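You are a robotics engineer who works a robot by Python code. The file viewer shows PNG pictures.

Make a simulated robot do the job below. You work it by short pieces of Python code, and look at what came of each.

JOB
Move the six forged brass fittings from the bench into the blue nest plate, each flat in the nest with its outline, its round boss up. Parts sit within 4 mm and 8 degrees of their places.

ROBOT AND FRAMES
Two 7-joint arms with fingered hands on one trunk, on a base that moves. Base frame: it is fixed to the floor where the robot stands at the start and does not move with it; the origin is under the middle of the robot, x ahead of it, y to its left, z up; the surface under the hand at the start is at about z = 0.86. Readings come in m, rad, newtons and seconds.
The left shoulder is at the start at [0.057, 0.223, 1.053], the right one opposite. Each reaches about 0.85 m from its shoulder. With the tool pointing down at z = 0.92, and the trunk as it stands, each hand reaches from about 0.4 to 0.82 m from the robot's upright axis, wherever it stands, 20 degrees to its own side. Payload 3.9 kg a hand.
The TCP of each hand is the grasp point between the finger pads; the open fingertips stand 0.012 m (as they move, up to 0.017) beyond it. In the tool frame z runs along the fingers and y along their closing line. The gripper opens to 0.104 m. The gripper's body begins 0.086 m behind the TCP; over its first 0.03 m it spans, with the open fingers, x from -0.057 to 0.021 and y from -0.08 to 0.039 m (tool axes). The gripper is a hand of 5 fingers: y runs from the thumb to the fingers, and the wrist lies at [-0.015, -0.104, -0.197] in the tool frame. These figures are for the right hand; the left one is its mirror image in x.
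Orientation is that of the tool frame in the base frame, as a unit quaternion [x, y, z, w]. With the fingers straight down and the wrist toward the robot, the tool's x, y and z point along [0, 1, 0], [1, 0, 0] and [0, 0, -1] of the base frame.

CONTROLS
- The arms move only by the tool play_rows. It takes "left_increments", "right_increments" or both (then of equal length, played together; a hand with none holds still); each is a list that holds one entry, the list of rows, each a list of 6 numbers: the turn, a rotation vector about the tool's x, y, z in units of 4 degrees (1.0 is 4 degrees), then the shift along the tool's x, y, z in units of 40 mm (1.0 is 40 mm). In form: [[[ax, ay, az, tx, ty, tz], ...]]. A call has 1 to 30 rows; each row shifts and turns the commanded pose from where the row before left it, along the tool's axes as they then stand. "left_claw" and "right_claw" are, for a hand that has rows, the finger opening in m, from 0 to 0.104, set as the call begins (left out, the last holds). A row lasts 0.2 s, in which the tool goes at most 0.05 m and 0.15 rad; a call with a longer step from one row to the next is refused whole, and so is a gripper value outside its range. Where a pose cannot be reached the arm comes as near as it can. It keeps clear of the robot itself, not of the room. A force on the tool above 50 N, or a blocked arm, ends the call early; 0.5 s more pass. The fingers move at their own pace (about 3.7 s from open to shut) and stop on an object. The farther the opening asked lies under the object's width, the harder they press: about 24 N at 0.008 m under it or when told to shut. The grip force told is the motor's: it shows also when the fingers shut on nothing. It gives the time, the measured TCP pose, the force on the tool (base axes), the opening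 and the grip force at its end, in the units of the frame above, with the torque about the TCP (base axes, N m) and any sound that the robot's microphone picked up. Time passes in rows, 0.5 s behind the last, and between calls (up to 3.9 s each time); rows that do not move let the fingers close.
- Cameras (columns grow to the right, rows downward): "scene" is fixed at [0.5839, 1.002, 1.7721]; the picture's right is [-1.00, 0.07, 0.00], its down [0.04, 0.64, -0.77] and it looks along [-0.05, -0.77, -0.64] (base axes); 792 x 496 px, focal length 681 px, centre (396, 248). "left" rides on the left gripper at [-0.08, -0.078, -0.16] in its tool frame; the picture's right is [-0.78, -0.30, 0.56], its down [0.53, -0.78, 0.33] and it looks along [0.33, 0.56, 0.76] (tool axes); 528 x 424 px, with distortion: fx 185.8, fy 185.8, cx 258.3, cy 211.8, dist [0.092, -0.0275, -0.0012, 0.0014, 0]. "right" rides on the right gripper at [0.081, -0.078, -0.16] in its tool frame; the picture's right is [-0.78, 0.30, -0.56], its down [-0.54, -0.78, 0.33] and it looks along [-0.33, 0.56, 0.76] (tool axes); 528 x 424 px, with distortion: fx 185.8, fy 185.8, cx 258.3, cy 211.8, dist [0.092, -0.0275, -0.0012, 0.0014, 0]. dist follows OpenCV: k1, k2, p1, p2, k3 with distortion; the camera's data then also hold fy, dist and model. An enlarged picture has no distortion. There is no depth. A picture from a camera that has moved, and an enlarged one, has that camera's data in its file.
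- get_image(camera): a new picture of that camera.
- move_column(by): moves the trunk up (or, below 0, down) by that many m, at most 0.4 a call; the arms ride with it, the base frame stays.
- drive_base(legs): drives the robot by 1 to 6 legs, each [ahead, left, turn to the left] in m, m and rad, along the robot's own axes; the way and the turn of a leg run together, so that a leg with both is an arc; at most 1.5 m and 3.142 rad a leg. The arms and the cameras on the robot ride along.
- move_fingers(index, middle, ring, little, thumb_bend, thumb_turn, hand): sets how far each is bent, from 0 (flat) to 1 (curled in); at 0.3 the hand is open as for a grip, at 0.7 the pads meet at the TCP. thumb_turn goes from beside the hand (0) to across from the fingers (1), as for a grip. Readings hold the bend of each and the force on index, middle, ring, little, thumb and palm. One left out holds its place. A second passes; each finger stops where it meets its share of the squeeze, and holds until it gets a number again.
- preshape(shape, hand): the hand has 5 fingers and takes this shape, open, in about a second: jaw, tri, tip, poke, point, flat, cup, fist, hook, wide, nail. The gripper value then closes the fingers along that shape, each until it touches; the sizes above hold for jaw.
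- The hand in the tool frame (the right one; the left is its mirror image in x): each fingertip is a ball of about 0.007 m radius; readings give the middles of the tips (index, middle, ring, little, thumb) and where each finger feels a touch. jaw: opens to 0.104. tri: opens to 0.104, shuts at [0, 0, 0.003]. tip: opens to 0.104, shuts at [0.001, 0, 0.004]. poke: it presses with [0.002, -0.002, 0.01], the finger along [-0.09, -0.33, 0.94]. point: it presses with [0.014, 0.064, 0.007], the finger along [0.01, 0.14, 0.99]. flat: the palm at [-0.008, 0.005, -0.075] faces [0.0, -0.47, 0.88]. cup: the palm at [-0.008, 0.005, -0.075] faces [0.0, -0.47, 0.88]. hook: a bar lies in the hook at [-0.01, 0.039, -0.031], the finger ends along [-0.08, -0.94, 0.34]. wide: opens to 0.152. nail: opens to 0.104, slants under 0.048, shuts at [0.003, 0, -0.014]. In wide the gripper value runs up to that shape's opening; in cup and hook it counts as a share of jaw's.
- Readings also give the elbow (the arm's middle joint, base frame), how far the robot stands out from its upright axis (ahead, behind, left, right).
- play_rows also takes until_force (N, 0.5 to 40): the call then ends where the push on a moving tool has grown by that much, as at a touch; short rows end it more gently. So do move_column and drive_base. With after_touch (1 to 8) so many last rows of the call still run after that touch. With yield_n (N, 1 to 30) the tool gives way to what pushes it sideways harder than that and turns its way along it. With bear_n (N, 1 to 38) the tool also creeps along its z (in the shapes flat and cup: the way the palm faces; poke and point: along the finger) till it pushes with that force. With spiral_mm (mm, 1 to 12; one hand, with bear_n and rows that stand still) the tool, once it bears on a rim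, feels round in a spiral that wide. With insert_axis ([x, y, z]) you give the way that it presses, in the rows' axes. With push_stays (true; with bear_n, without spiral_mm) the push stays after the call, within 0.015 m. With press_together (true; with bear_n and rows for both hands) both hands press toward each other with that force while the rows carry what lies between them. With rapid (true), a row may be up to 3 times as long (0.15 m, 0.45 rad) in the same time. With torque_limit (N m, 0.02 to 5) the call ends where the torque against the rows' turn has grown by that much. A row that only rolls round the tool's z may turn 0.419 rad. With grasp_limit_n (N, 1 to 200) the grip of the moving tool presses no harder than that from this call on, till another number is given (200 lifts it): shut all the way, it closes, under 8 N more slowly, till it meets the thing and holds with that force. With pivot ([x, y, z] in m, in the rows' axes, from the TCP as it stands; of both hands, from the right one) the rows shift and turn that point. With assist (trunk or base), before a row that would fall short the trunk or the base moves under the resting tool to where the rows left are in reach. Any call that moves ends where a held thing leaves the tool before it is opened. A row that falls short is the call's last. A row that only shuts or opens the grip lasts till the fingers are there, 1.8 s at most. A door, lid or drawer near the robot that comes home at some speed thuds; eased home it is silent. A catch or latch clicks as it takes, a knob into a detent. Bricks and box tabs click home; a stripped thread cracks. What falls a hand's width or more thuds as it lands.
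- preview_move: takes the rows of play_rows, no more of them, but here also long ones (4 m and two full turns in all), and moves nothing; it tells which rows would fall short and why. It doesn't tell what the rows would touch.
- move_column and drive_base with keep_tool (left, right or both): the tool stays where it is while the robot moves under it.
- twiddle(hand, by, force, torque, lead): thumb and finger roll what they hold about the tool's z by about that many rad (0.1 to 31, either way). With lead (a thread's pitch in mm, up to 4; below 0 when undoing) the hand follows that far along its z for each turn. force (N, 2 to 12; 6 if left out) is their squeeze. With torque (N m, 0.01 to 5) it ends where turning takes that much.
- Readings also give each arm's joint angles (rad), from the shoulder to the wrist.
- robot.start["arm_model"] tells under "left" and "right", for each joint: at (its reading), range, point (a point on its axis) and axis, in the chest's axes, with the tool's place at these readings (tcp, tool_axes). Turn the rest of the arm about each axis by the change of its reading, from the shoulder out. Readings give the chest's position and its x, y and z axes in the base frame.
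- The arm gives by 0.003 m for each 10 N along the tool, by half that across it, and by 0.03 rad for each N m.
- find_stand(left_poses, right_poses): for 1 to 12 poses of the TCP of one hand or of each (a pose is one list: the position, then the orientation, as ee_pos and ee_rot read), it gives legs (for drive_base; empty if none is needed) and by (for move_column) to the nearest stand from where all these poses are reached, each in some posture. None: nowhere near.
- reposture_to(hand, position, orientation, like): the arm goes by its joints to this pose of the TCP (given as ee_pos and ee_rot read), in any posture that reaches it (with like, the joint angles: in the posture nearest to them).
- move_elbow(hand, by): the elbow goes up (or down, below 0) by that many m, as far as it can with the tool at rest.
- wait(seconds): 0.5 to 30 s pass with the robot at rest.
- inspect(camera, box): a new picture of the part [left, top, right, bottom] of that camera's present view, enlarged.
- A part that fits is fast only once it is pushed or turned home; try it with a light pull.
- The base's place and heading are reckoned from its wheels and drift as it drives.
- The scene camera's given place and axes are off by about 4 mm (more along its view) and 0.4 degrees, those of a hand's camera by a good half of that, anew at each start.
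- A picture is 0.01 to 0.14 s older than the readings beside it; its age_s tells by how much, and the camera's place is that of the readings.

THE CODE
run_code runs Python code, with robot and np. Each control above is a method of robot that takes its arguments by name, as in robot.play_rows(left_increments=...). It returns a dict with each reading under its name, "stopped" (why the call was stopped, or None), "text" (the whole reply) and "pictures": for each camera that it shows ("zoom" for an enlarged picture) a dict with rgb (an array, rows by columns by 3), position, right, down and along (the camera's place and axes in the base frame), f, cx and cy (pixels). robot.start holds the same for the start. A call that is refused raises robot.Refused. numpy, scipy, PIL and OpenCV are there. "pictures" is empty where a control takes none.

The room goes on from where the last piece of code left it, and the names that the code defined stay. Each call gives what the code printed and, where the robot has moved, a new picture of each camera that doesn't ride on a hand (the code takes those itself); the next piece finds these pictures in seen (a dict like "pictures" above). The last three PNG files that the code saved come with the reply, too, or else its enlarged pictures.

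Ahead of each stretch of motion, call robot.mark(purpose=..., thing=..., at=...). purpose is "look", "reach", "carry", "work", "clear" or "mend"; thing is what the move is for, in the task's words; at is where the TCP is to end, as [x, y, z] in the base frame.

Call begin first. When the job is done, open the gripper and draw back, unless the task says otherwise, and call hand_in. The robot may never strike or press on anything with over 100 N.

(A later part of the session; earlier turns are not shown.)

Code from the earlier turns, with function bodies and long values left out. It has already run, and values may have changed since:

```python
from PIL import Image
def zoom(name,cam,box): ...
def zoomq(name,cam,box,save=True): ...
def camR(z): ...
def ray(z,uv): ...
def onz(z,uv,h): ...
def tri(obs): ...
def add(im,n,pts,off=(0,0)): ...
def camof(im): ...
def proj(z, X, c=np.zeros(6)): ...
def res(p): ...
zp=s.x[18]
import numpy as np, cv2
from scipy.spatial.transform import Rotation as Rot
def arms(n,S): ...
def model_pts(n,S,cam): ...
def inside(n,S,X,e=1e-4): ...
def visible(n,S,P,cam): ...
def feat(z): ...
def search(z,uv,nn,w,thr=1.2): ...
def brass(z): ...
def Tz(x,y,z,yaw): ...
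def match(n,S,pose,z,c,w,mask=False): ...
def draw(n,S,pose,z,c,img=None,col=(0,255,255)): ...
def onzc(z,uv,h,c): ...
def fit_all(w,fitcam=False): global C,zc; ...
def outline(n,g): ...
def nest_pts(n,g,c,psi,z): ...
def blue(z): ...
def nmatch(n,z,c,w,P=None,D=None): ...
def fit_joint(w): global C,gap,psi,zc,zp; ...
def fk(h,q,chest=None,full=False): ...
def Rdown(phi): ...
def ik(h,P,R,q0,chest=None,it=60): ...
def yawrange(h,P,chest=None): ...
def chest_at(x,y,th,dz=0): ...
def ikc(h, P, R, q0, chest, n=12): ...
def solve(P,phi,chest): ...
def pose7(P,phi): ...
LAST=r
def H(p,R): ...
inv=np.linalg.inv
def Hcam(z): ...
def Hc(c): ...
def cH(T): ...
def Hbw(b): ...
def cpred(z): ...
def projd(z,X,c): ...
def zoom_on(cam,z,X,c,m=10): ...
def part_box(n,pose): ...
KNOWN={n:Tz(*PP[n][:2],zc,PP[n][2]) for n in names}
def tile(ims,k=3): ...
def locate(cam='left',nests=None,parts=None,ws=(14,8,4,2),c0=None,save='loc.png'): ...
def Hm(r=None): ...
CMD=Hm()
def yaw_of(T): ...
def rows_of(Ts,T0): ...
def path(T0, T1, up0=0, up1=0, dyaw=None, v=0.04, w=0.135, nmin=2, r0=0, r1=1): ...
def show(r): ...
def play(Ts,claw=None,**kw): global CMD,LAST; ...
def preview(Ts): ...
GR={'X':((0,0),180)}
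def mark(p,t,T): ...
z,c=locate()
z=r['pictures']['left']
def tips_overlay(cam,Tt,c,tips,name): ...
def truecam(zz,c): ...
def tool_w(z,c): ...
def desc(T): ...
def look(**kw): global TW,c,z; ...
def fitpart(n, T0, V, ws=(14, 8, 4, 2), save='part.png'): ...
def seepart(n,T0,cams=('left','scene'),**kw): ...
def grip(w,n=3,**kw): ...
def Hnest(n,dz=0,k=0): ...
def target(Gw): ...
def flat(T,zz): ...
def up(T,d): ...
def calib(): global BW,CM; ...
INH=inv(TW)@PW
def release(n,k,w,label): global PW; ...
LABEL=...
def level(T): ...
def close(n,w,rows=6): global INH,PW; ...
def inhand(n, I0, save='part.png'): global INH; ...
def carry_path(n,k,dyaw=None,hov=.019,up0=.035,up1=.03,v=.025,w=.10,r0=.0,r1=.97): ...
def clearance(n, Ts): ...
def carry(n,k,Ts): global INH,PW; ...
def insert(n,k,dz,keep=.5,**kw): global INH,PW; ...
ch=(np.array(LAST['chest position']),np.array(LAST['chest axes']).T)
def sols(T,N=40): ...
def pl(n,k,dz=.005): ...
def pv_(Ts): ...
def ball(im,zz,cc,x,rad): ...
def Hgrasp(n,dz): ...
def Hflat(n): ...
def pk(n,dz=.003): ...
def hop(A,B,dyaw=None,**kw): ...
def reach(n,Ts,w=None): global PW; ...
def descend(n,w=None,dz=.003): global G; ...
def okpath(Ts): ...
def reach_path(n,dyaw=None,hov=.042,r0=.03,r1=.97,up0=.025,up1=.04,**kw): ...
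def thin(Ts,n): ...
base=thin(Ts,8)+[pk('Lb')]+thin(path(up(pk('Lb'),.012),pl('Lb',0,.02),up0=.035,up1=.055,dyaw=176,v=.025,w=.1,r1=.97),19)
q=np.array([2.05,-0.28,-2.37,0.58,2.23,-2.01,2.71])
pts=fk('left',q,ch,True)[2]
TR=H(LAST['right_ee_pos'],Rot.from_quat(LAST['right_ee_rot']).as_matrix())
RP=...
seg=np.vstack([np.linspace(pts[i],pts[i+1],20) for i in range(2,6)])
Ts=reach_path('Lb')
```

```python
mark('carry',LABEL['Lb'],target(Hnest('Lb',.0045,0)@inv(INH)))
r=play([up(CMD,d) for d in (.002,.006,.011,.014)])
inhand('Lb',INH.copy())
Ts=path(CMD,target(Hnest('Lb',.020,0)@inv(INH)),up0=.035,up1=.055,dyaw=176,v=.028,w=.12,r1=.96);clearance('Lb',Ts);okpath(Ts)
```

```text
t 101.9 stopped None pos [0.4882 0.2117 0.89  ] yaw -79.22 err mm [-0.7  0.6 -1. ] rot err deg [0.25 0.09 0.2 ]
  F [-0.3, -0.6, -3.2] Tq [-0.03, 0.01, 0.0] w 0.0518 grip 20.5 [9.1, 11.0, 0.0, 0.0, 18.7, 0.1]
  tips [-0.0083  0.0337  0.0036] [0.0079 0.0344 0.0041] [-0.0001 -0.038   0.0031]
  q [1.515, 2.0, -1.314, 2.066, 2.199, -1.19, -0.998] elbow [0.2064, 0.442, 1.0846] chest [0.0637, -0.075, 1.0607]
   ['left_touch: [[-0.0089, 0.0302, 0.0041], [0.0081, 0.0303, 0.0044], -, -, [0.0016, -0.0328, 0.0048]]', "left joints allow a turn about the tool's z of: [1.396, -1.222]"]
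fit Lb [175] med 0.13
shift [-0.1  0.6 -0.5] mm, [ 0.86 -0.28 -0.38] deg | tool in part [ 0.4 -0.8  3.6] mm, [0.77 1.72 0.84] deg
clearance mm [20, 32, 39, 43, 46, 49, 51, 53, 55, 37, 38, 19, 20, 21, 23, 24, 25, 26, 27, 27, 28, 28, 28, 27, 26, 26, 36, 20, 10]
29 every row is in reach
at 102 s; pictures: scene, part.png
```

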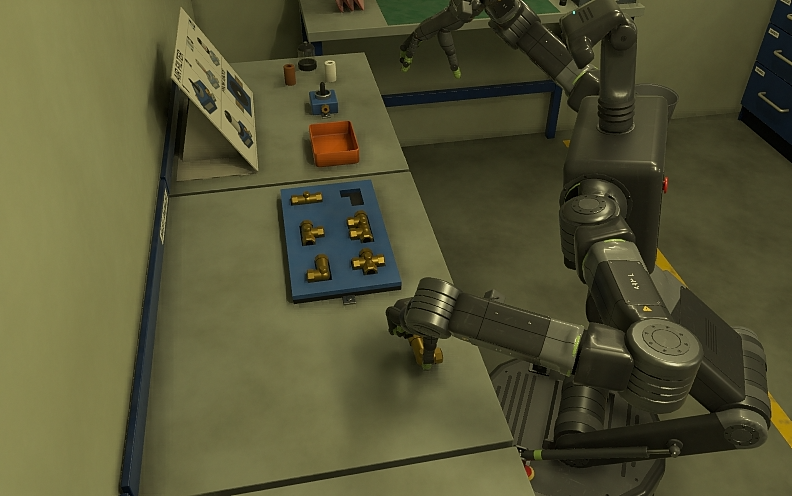

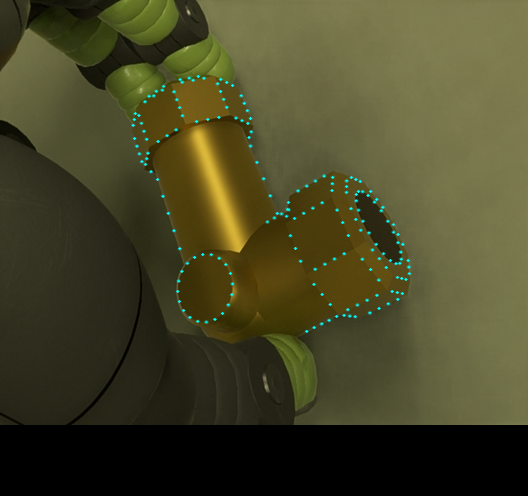

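```python
carry('Lb',0,Ts)
```

```text
t 108.9 stopped None pos [ 0.5832 -0.254   0.907 ] yaw 97.12 err mm [-1.2  1.6 -1.2] rot err deg [ 0.18 -0.1  -0.28]
  F [-0.3, -1.3, -3.1] Tq [0.02, 0.02, 0.04] w 0.0517 grip 20.2 [9.1, 10.8, 0.0, 0.0, 18.3, 0.1]
  tips [-0.0083  0.0337  0.0036] [0.0079 0.0344 0.0041] [-0.0001 -0.038   0.0031]
  q [2.054, -0.246, -2.318, 0.627, 2.211, -1.986, 2.744] elbow [0.4283, -0.0946, 1.1428] chest [0.0656, -0.0793, 1.0621]
   ['left_touch: [[-0.0091, 0.03, 0.0039], [0.0082, 0.0304, 0.0042], -, -, [0.001, -0.0329, 0.0046]]', "left joints allow a turn about the tool's z of: [4.712, 0.0]"]
locate [('nLb', 14, 0.15), ('pX', 185, 0.31), ('pLa', 110, 0.26), ('pI', 117, 0.23), ('pF', 163, 0.29), ('pT', 154, 0.32)]
CM [-0.9  1.2  6.2  5.   4.  -0.5] BW [ 4.1 -2.  -5.4 -0.3 -0.  -6.3] last res [ 0.2 -1.2 -0.   0.7  1.5 -0.2]
reading vs CMD [-2.2  1.7  2.1] mm, [-0.22 -0.13  0.21] deg | seen vs CMD [-1.4  0.9  2.5] mm, [-0.23 -0.04  0.17] deg
fit Lb [99, 57] med 0.25
slip [ 0.1 -0.1 -0.2] mm, [-0.14 -0.26  0.05] deg
part in nest frame [ 0.9 -1.4 17.2] mm, [-0.18 -0.48 -0.12] deg
at 109 s; pictures: scene, loc.png, part.png
```

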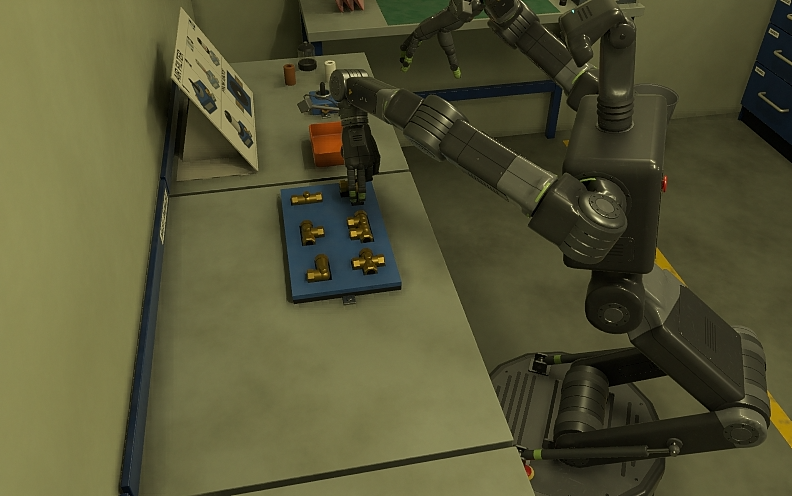

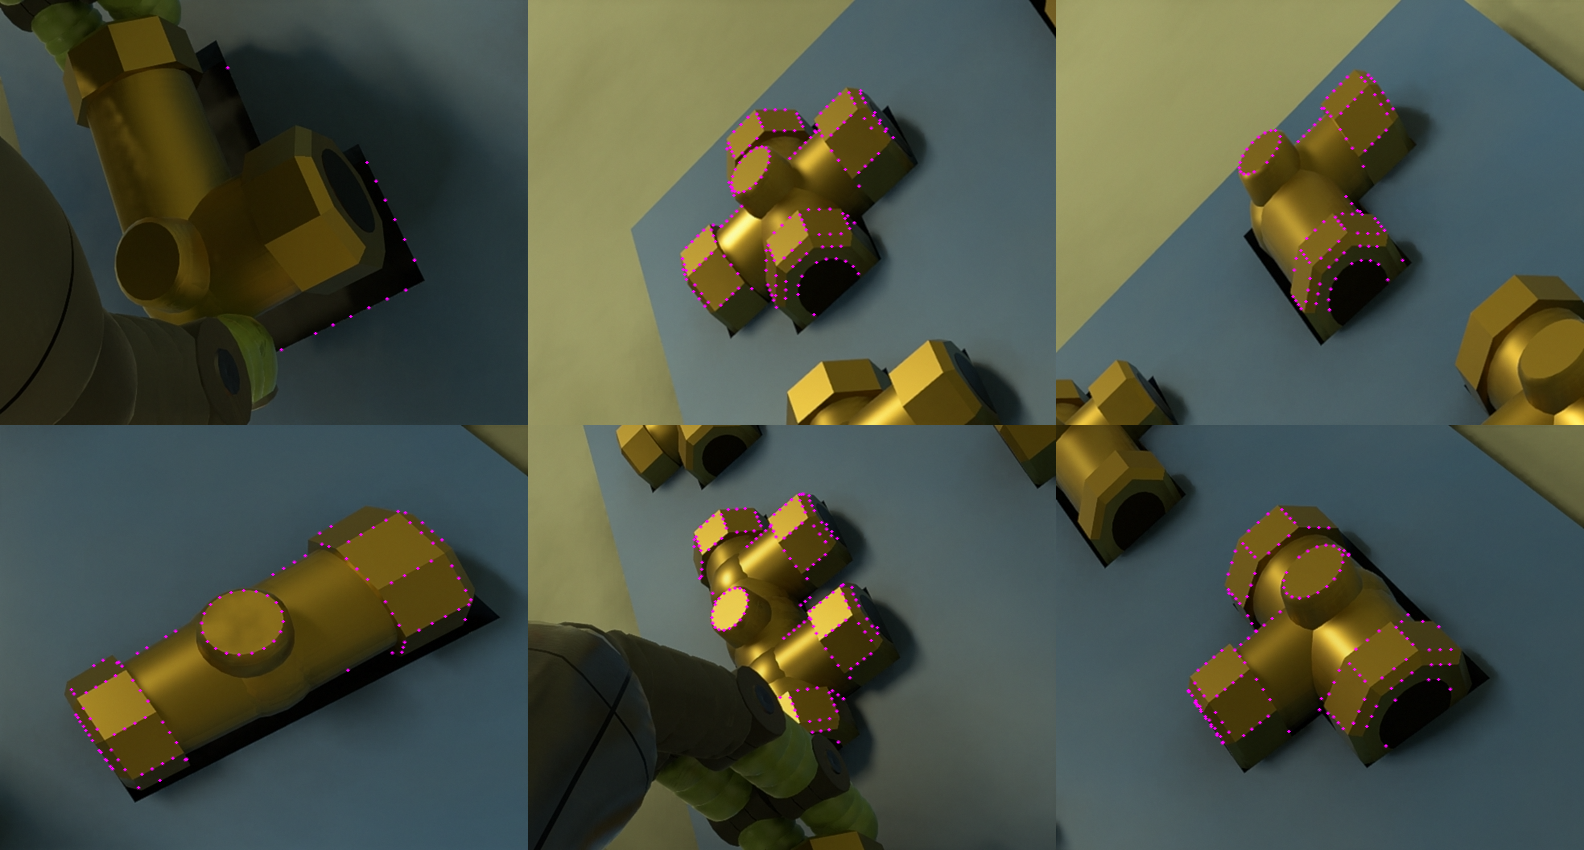

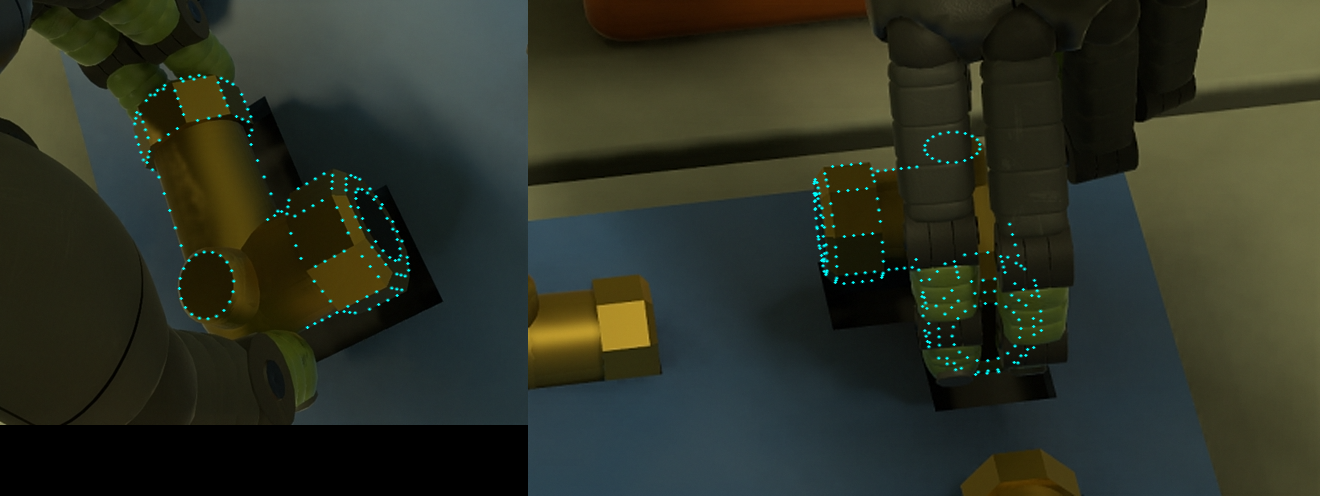

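```python
ok=insert('Lb',0,.0042,keep=1);print(ok)
if ok: release('Lb',0,.075,LABEL['Lb'])
```

```text
t 110.5 stopped None pos [ 0.5839 -0.2544  0.8947] yaw 97.69 err mm [ 0.8  2.2 -0.5] rot err deg [0.4  0.04 0.17]
  F [0.7, 0.3, -0.5] Tq [0.18, 0.01, 0.0] w 0.0517 grip 20.3 [11.4, 11.1, 0.1, 0.0, 18.1, 0.1]
  tips [-0.0083  0.0337  0.0036] [0.0079 0.0344 0.0041] [-0.0001 -0.038   0.0031]
  q [2.005, -0.222, -2.19, 0.627, 2.084, -2.018, 2.786] elbow [0.4355, -0.09, 1.125] chest [0.0663, -0.0796, 1.0588]
   ['left_touch: [[-0.01, 0.0309, 0.0057], [0.0078, 0.0301, 0.0047], -, -, [0.0012, -0.0331, 0.005]]', "left joints allow a turn about the tool's z of: [4.887, -0.175]"]
locate [('nLb', 12, 0.1), ('pX', 178, 0.27), ('pLa', 112, 0.36), ('pI', 110, 0.23), ('pF', 160, 0.33), ('pT', 158, 0.32)]
CM [-0.9  1.2  6.2  5.   4.  -0.5] BW [ 4.1 -2.1 -5.4 -0.3 -0.  -6.3] last res [ 0.2  0.4  0.  -0.   0.5  1.1]
reading vs CMD [-2.2  0.8  1.7] mm, [-0.4  -0.07 -0.18] deg | seen vs CMD [-2.3  1.2  1.5] mm, [-0.44 -0.08 -0.23] deg
fit Lb [101, 66] med 0.25
slip [-0.1  0.   0.2] mm, [0.28 0.18 0.01] deg
part in nest frame [ 0.3 -0.9  5.3] mm, [ 0.08 -0.52  0.41] deg
True
t 112.1 stopped None pos [ 0.5839 -0.2562  0.8941] yaw 97.57 err mm [ 0.8  0.4 -1.1] rot err deg [ 0.52 -0.07  0.05]
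  F [0.3, 0.2, 3.8] Tq [0.16, 0.04, -0.01] w 0.0789 grip 0.0 [0.4, 3.1, 0.0, 0.1, 0.0, 0.0]
  tips [-0.0076  0.0449  0.0037] [0.009  0.0505 0.0034] [ 0.0002 -0.0466  0.0026]
  q [2.004, -0.223, -2.19, 0.62, 2.084, -2.018, 2.784] elbow [0.4369, -0.0888, 1.1286] chest [0.066, -0.0797, 1.0588]
   ['left_touch: [-, [0.0072, 0.0513, 0.0108], -, -, -]', "left joints allow a turn about the tool's z of: [4.887, -0.175]"]
locate [('pX', 176, 0.26), ('pLa', 114, 0.25), ('pI', 114, 0.26), ('pF', 163, 0.3), ('pT', 149, 0.37)]
CM [-0.9  1.2  6.3  5.   4.1 -0.4] BW [ 4.1 -2.  -5.4 -0.3 -0.1 -6.2] last res [ 0.4 -0.3 -0.2  0.6  1.1  0.4]
reading vs CMD [-2.4  0.5  1.6] mm, [-0.45 -0.11 -0.12] deg | seen vs CMD [-1.9  0.6  1.7] mm, [-0.46 -0.06 -0.18] deg
fit Lb [99, 56] med 0.23
part in nest frame [-1.4 -0.4 -0.3] mm, [-1.09 -0.57  0.39] deg
at 112 s; pictures: scene, part.png
```

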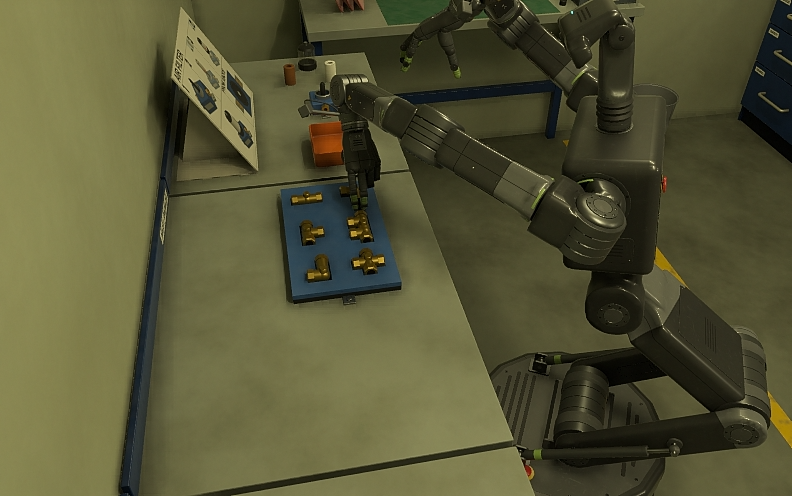

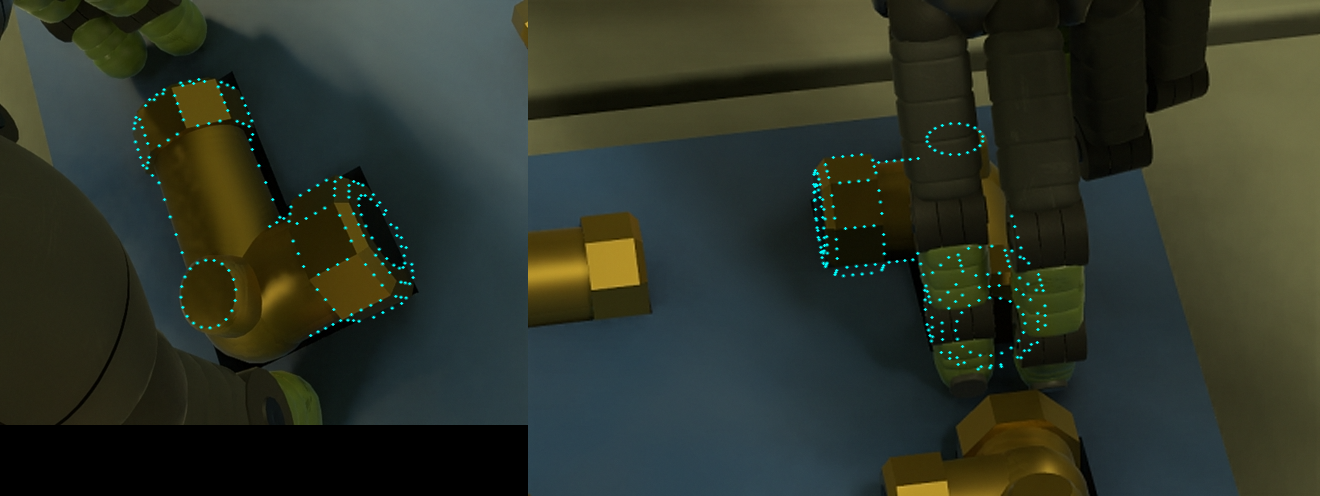

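```python
A=up(CMD,.028);T=H([.60,.02,1.06],Rdown(-15))
Ts=[up(CMD,.010),A]+path(A,T,up0=.04,r0=.02)
if okpath(Ts):
    mark('clear','nest plate with the six fittings',T)
    play(Ts)
    look(save=None)
    for n,k in (('X',180),('La',0),('I',0),('F',0),('T',0),('Lb',0)):
        P=seepart(n,H(*KNOWN[n]),save=None,ws=(8,4,2));print(n,'in nest frame',desc(inv(Hnest(n,0,k))@P))
    zz=zoom_on('left',z,np.array([[.7535,-.299,zp],[.544,-.2,zp],[.5005,.0345,zp],[.7095,.0595,zp]]),c,20)
    Image.fromarray(zz['rgb']).resize((1056,850),Image.LANCZOS).save('final_l.png')
    zoomq('final_s','scene',[260,170,420,320])
```

```text
19 every row is in reach
t 117.1 stopped None pos [0.5976 0.0197 1.0602] yaw -14.7 err mm [-2.4 -0.3  0.2] rot err deg [0.2 0.3 0.3]
  F [-0.5, -0.2, -0.2] Tq [0.01, 0.01, 0.01] w 0.0756 grip 0.1 [0.1, 0.0, 0.0, 0.0, 0.0, 0.1]
  tips [-0.0089  0.0436  0.0039] [0.0091 0.0452 0.0043] [ 0.0002 -0.0466  0.0026]
  q [2.618, 1.121, -1.934, 1.995, 1.553, -1.468, 0.976] elbow [0.4002, 0.3346, 1.1729] chest [0.0656, -0.0762, 1.0601]
   ["left joints allow a turn about the tool's z of: [2.443, -2.094]"]
locate [('pX', 209, 0.35), ('pLa', 122, 0.39), ('pI', 88, 0.35), ('pF', 212, 0.27), ('pT', 129, 0.31), ('pLb', 137, 0.31)]
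CM [-0.9  1.2  6.3  5.   4.1 -0.4] BW [ 4.1 -2.1 -5.4 -0.3 -0.1 -6.2] last res [ 0.6 -0.1  0.5  1.2 -0.4  1.8]
reading vs CMD [-0.4 -0.9  2.2] mm, [ 0.26  0.1  -0.03] deg | seen vs CMD [-0.1 -1.   1.4] mm, [ 0.29  0.05 -0.14] deg
fit X [213, 199] med 0.24
X in nest frame [ 0.4  0.2 -0. ] mm, [-0.07 -0.01  0.51] deg
fit La [122, 131] med 0.26
La in nest frame [ 0.7  0.8 -0.3] mm, [ 0.97 -0.51 -1.01] deg
fit I [89, 74] med 0.25
I in nest frame [-0.9  1.2 -0.1] mm, [0.53 0.1  0.12] deg
fit F [215, 218] med 0.24
F in nest frame [ 1.2  1.1 -0. ] mm, [-0.2   0.02 -0.21] deg
fit T [128, 175] med 0.22
T in nest frame [ 0.4  1.  -0. ] mm, [-0.07 -0.04 -0.03] deg
fit Lb [140, 99] med 0.27
Lb in nest frame [-1.6 -0.4 -0.4] mm, [-0.9  -0.59  0.39] deg
at 117 s; pictures: scene, final_l.png, final_s.png
```

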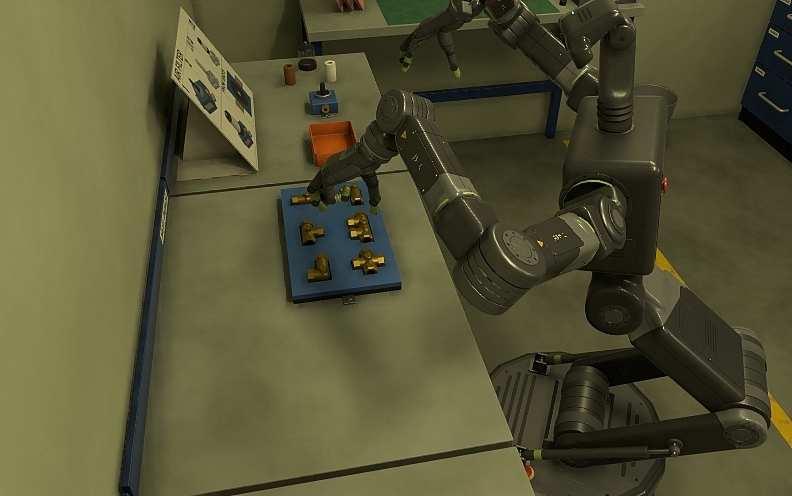

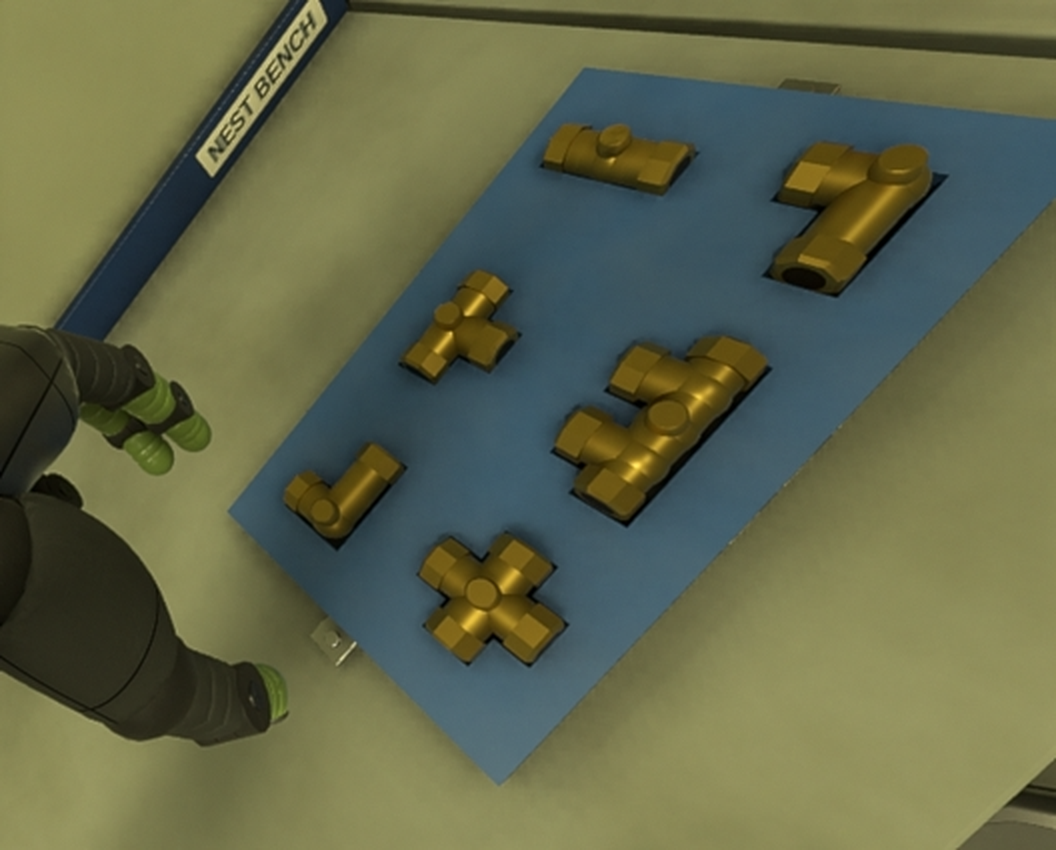

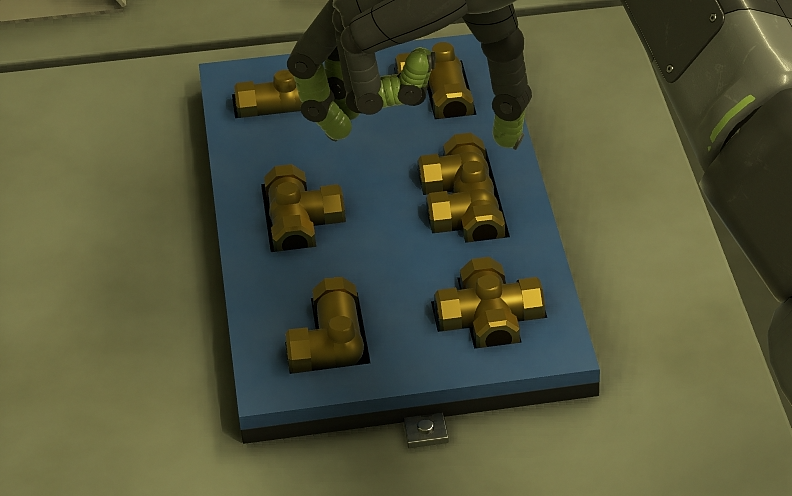

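Request:
hand_in()

```text
Handed in.
```

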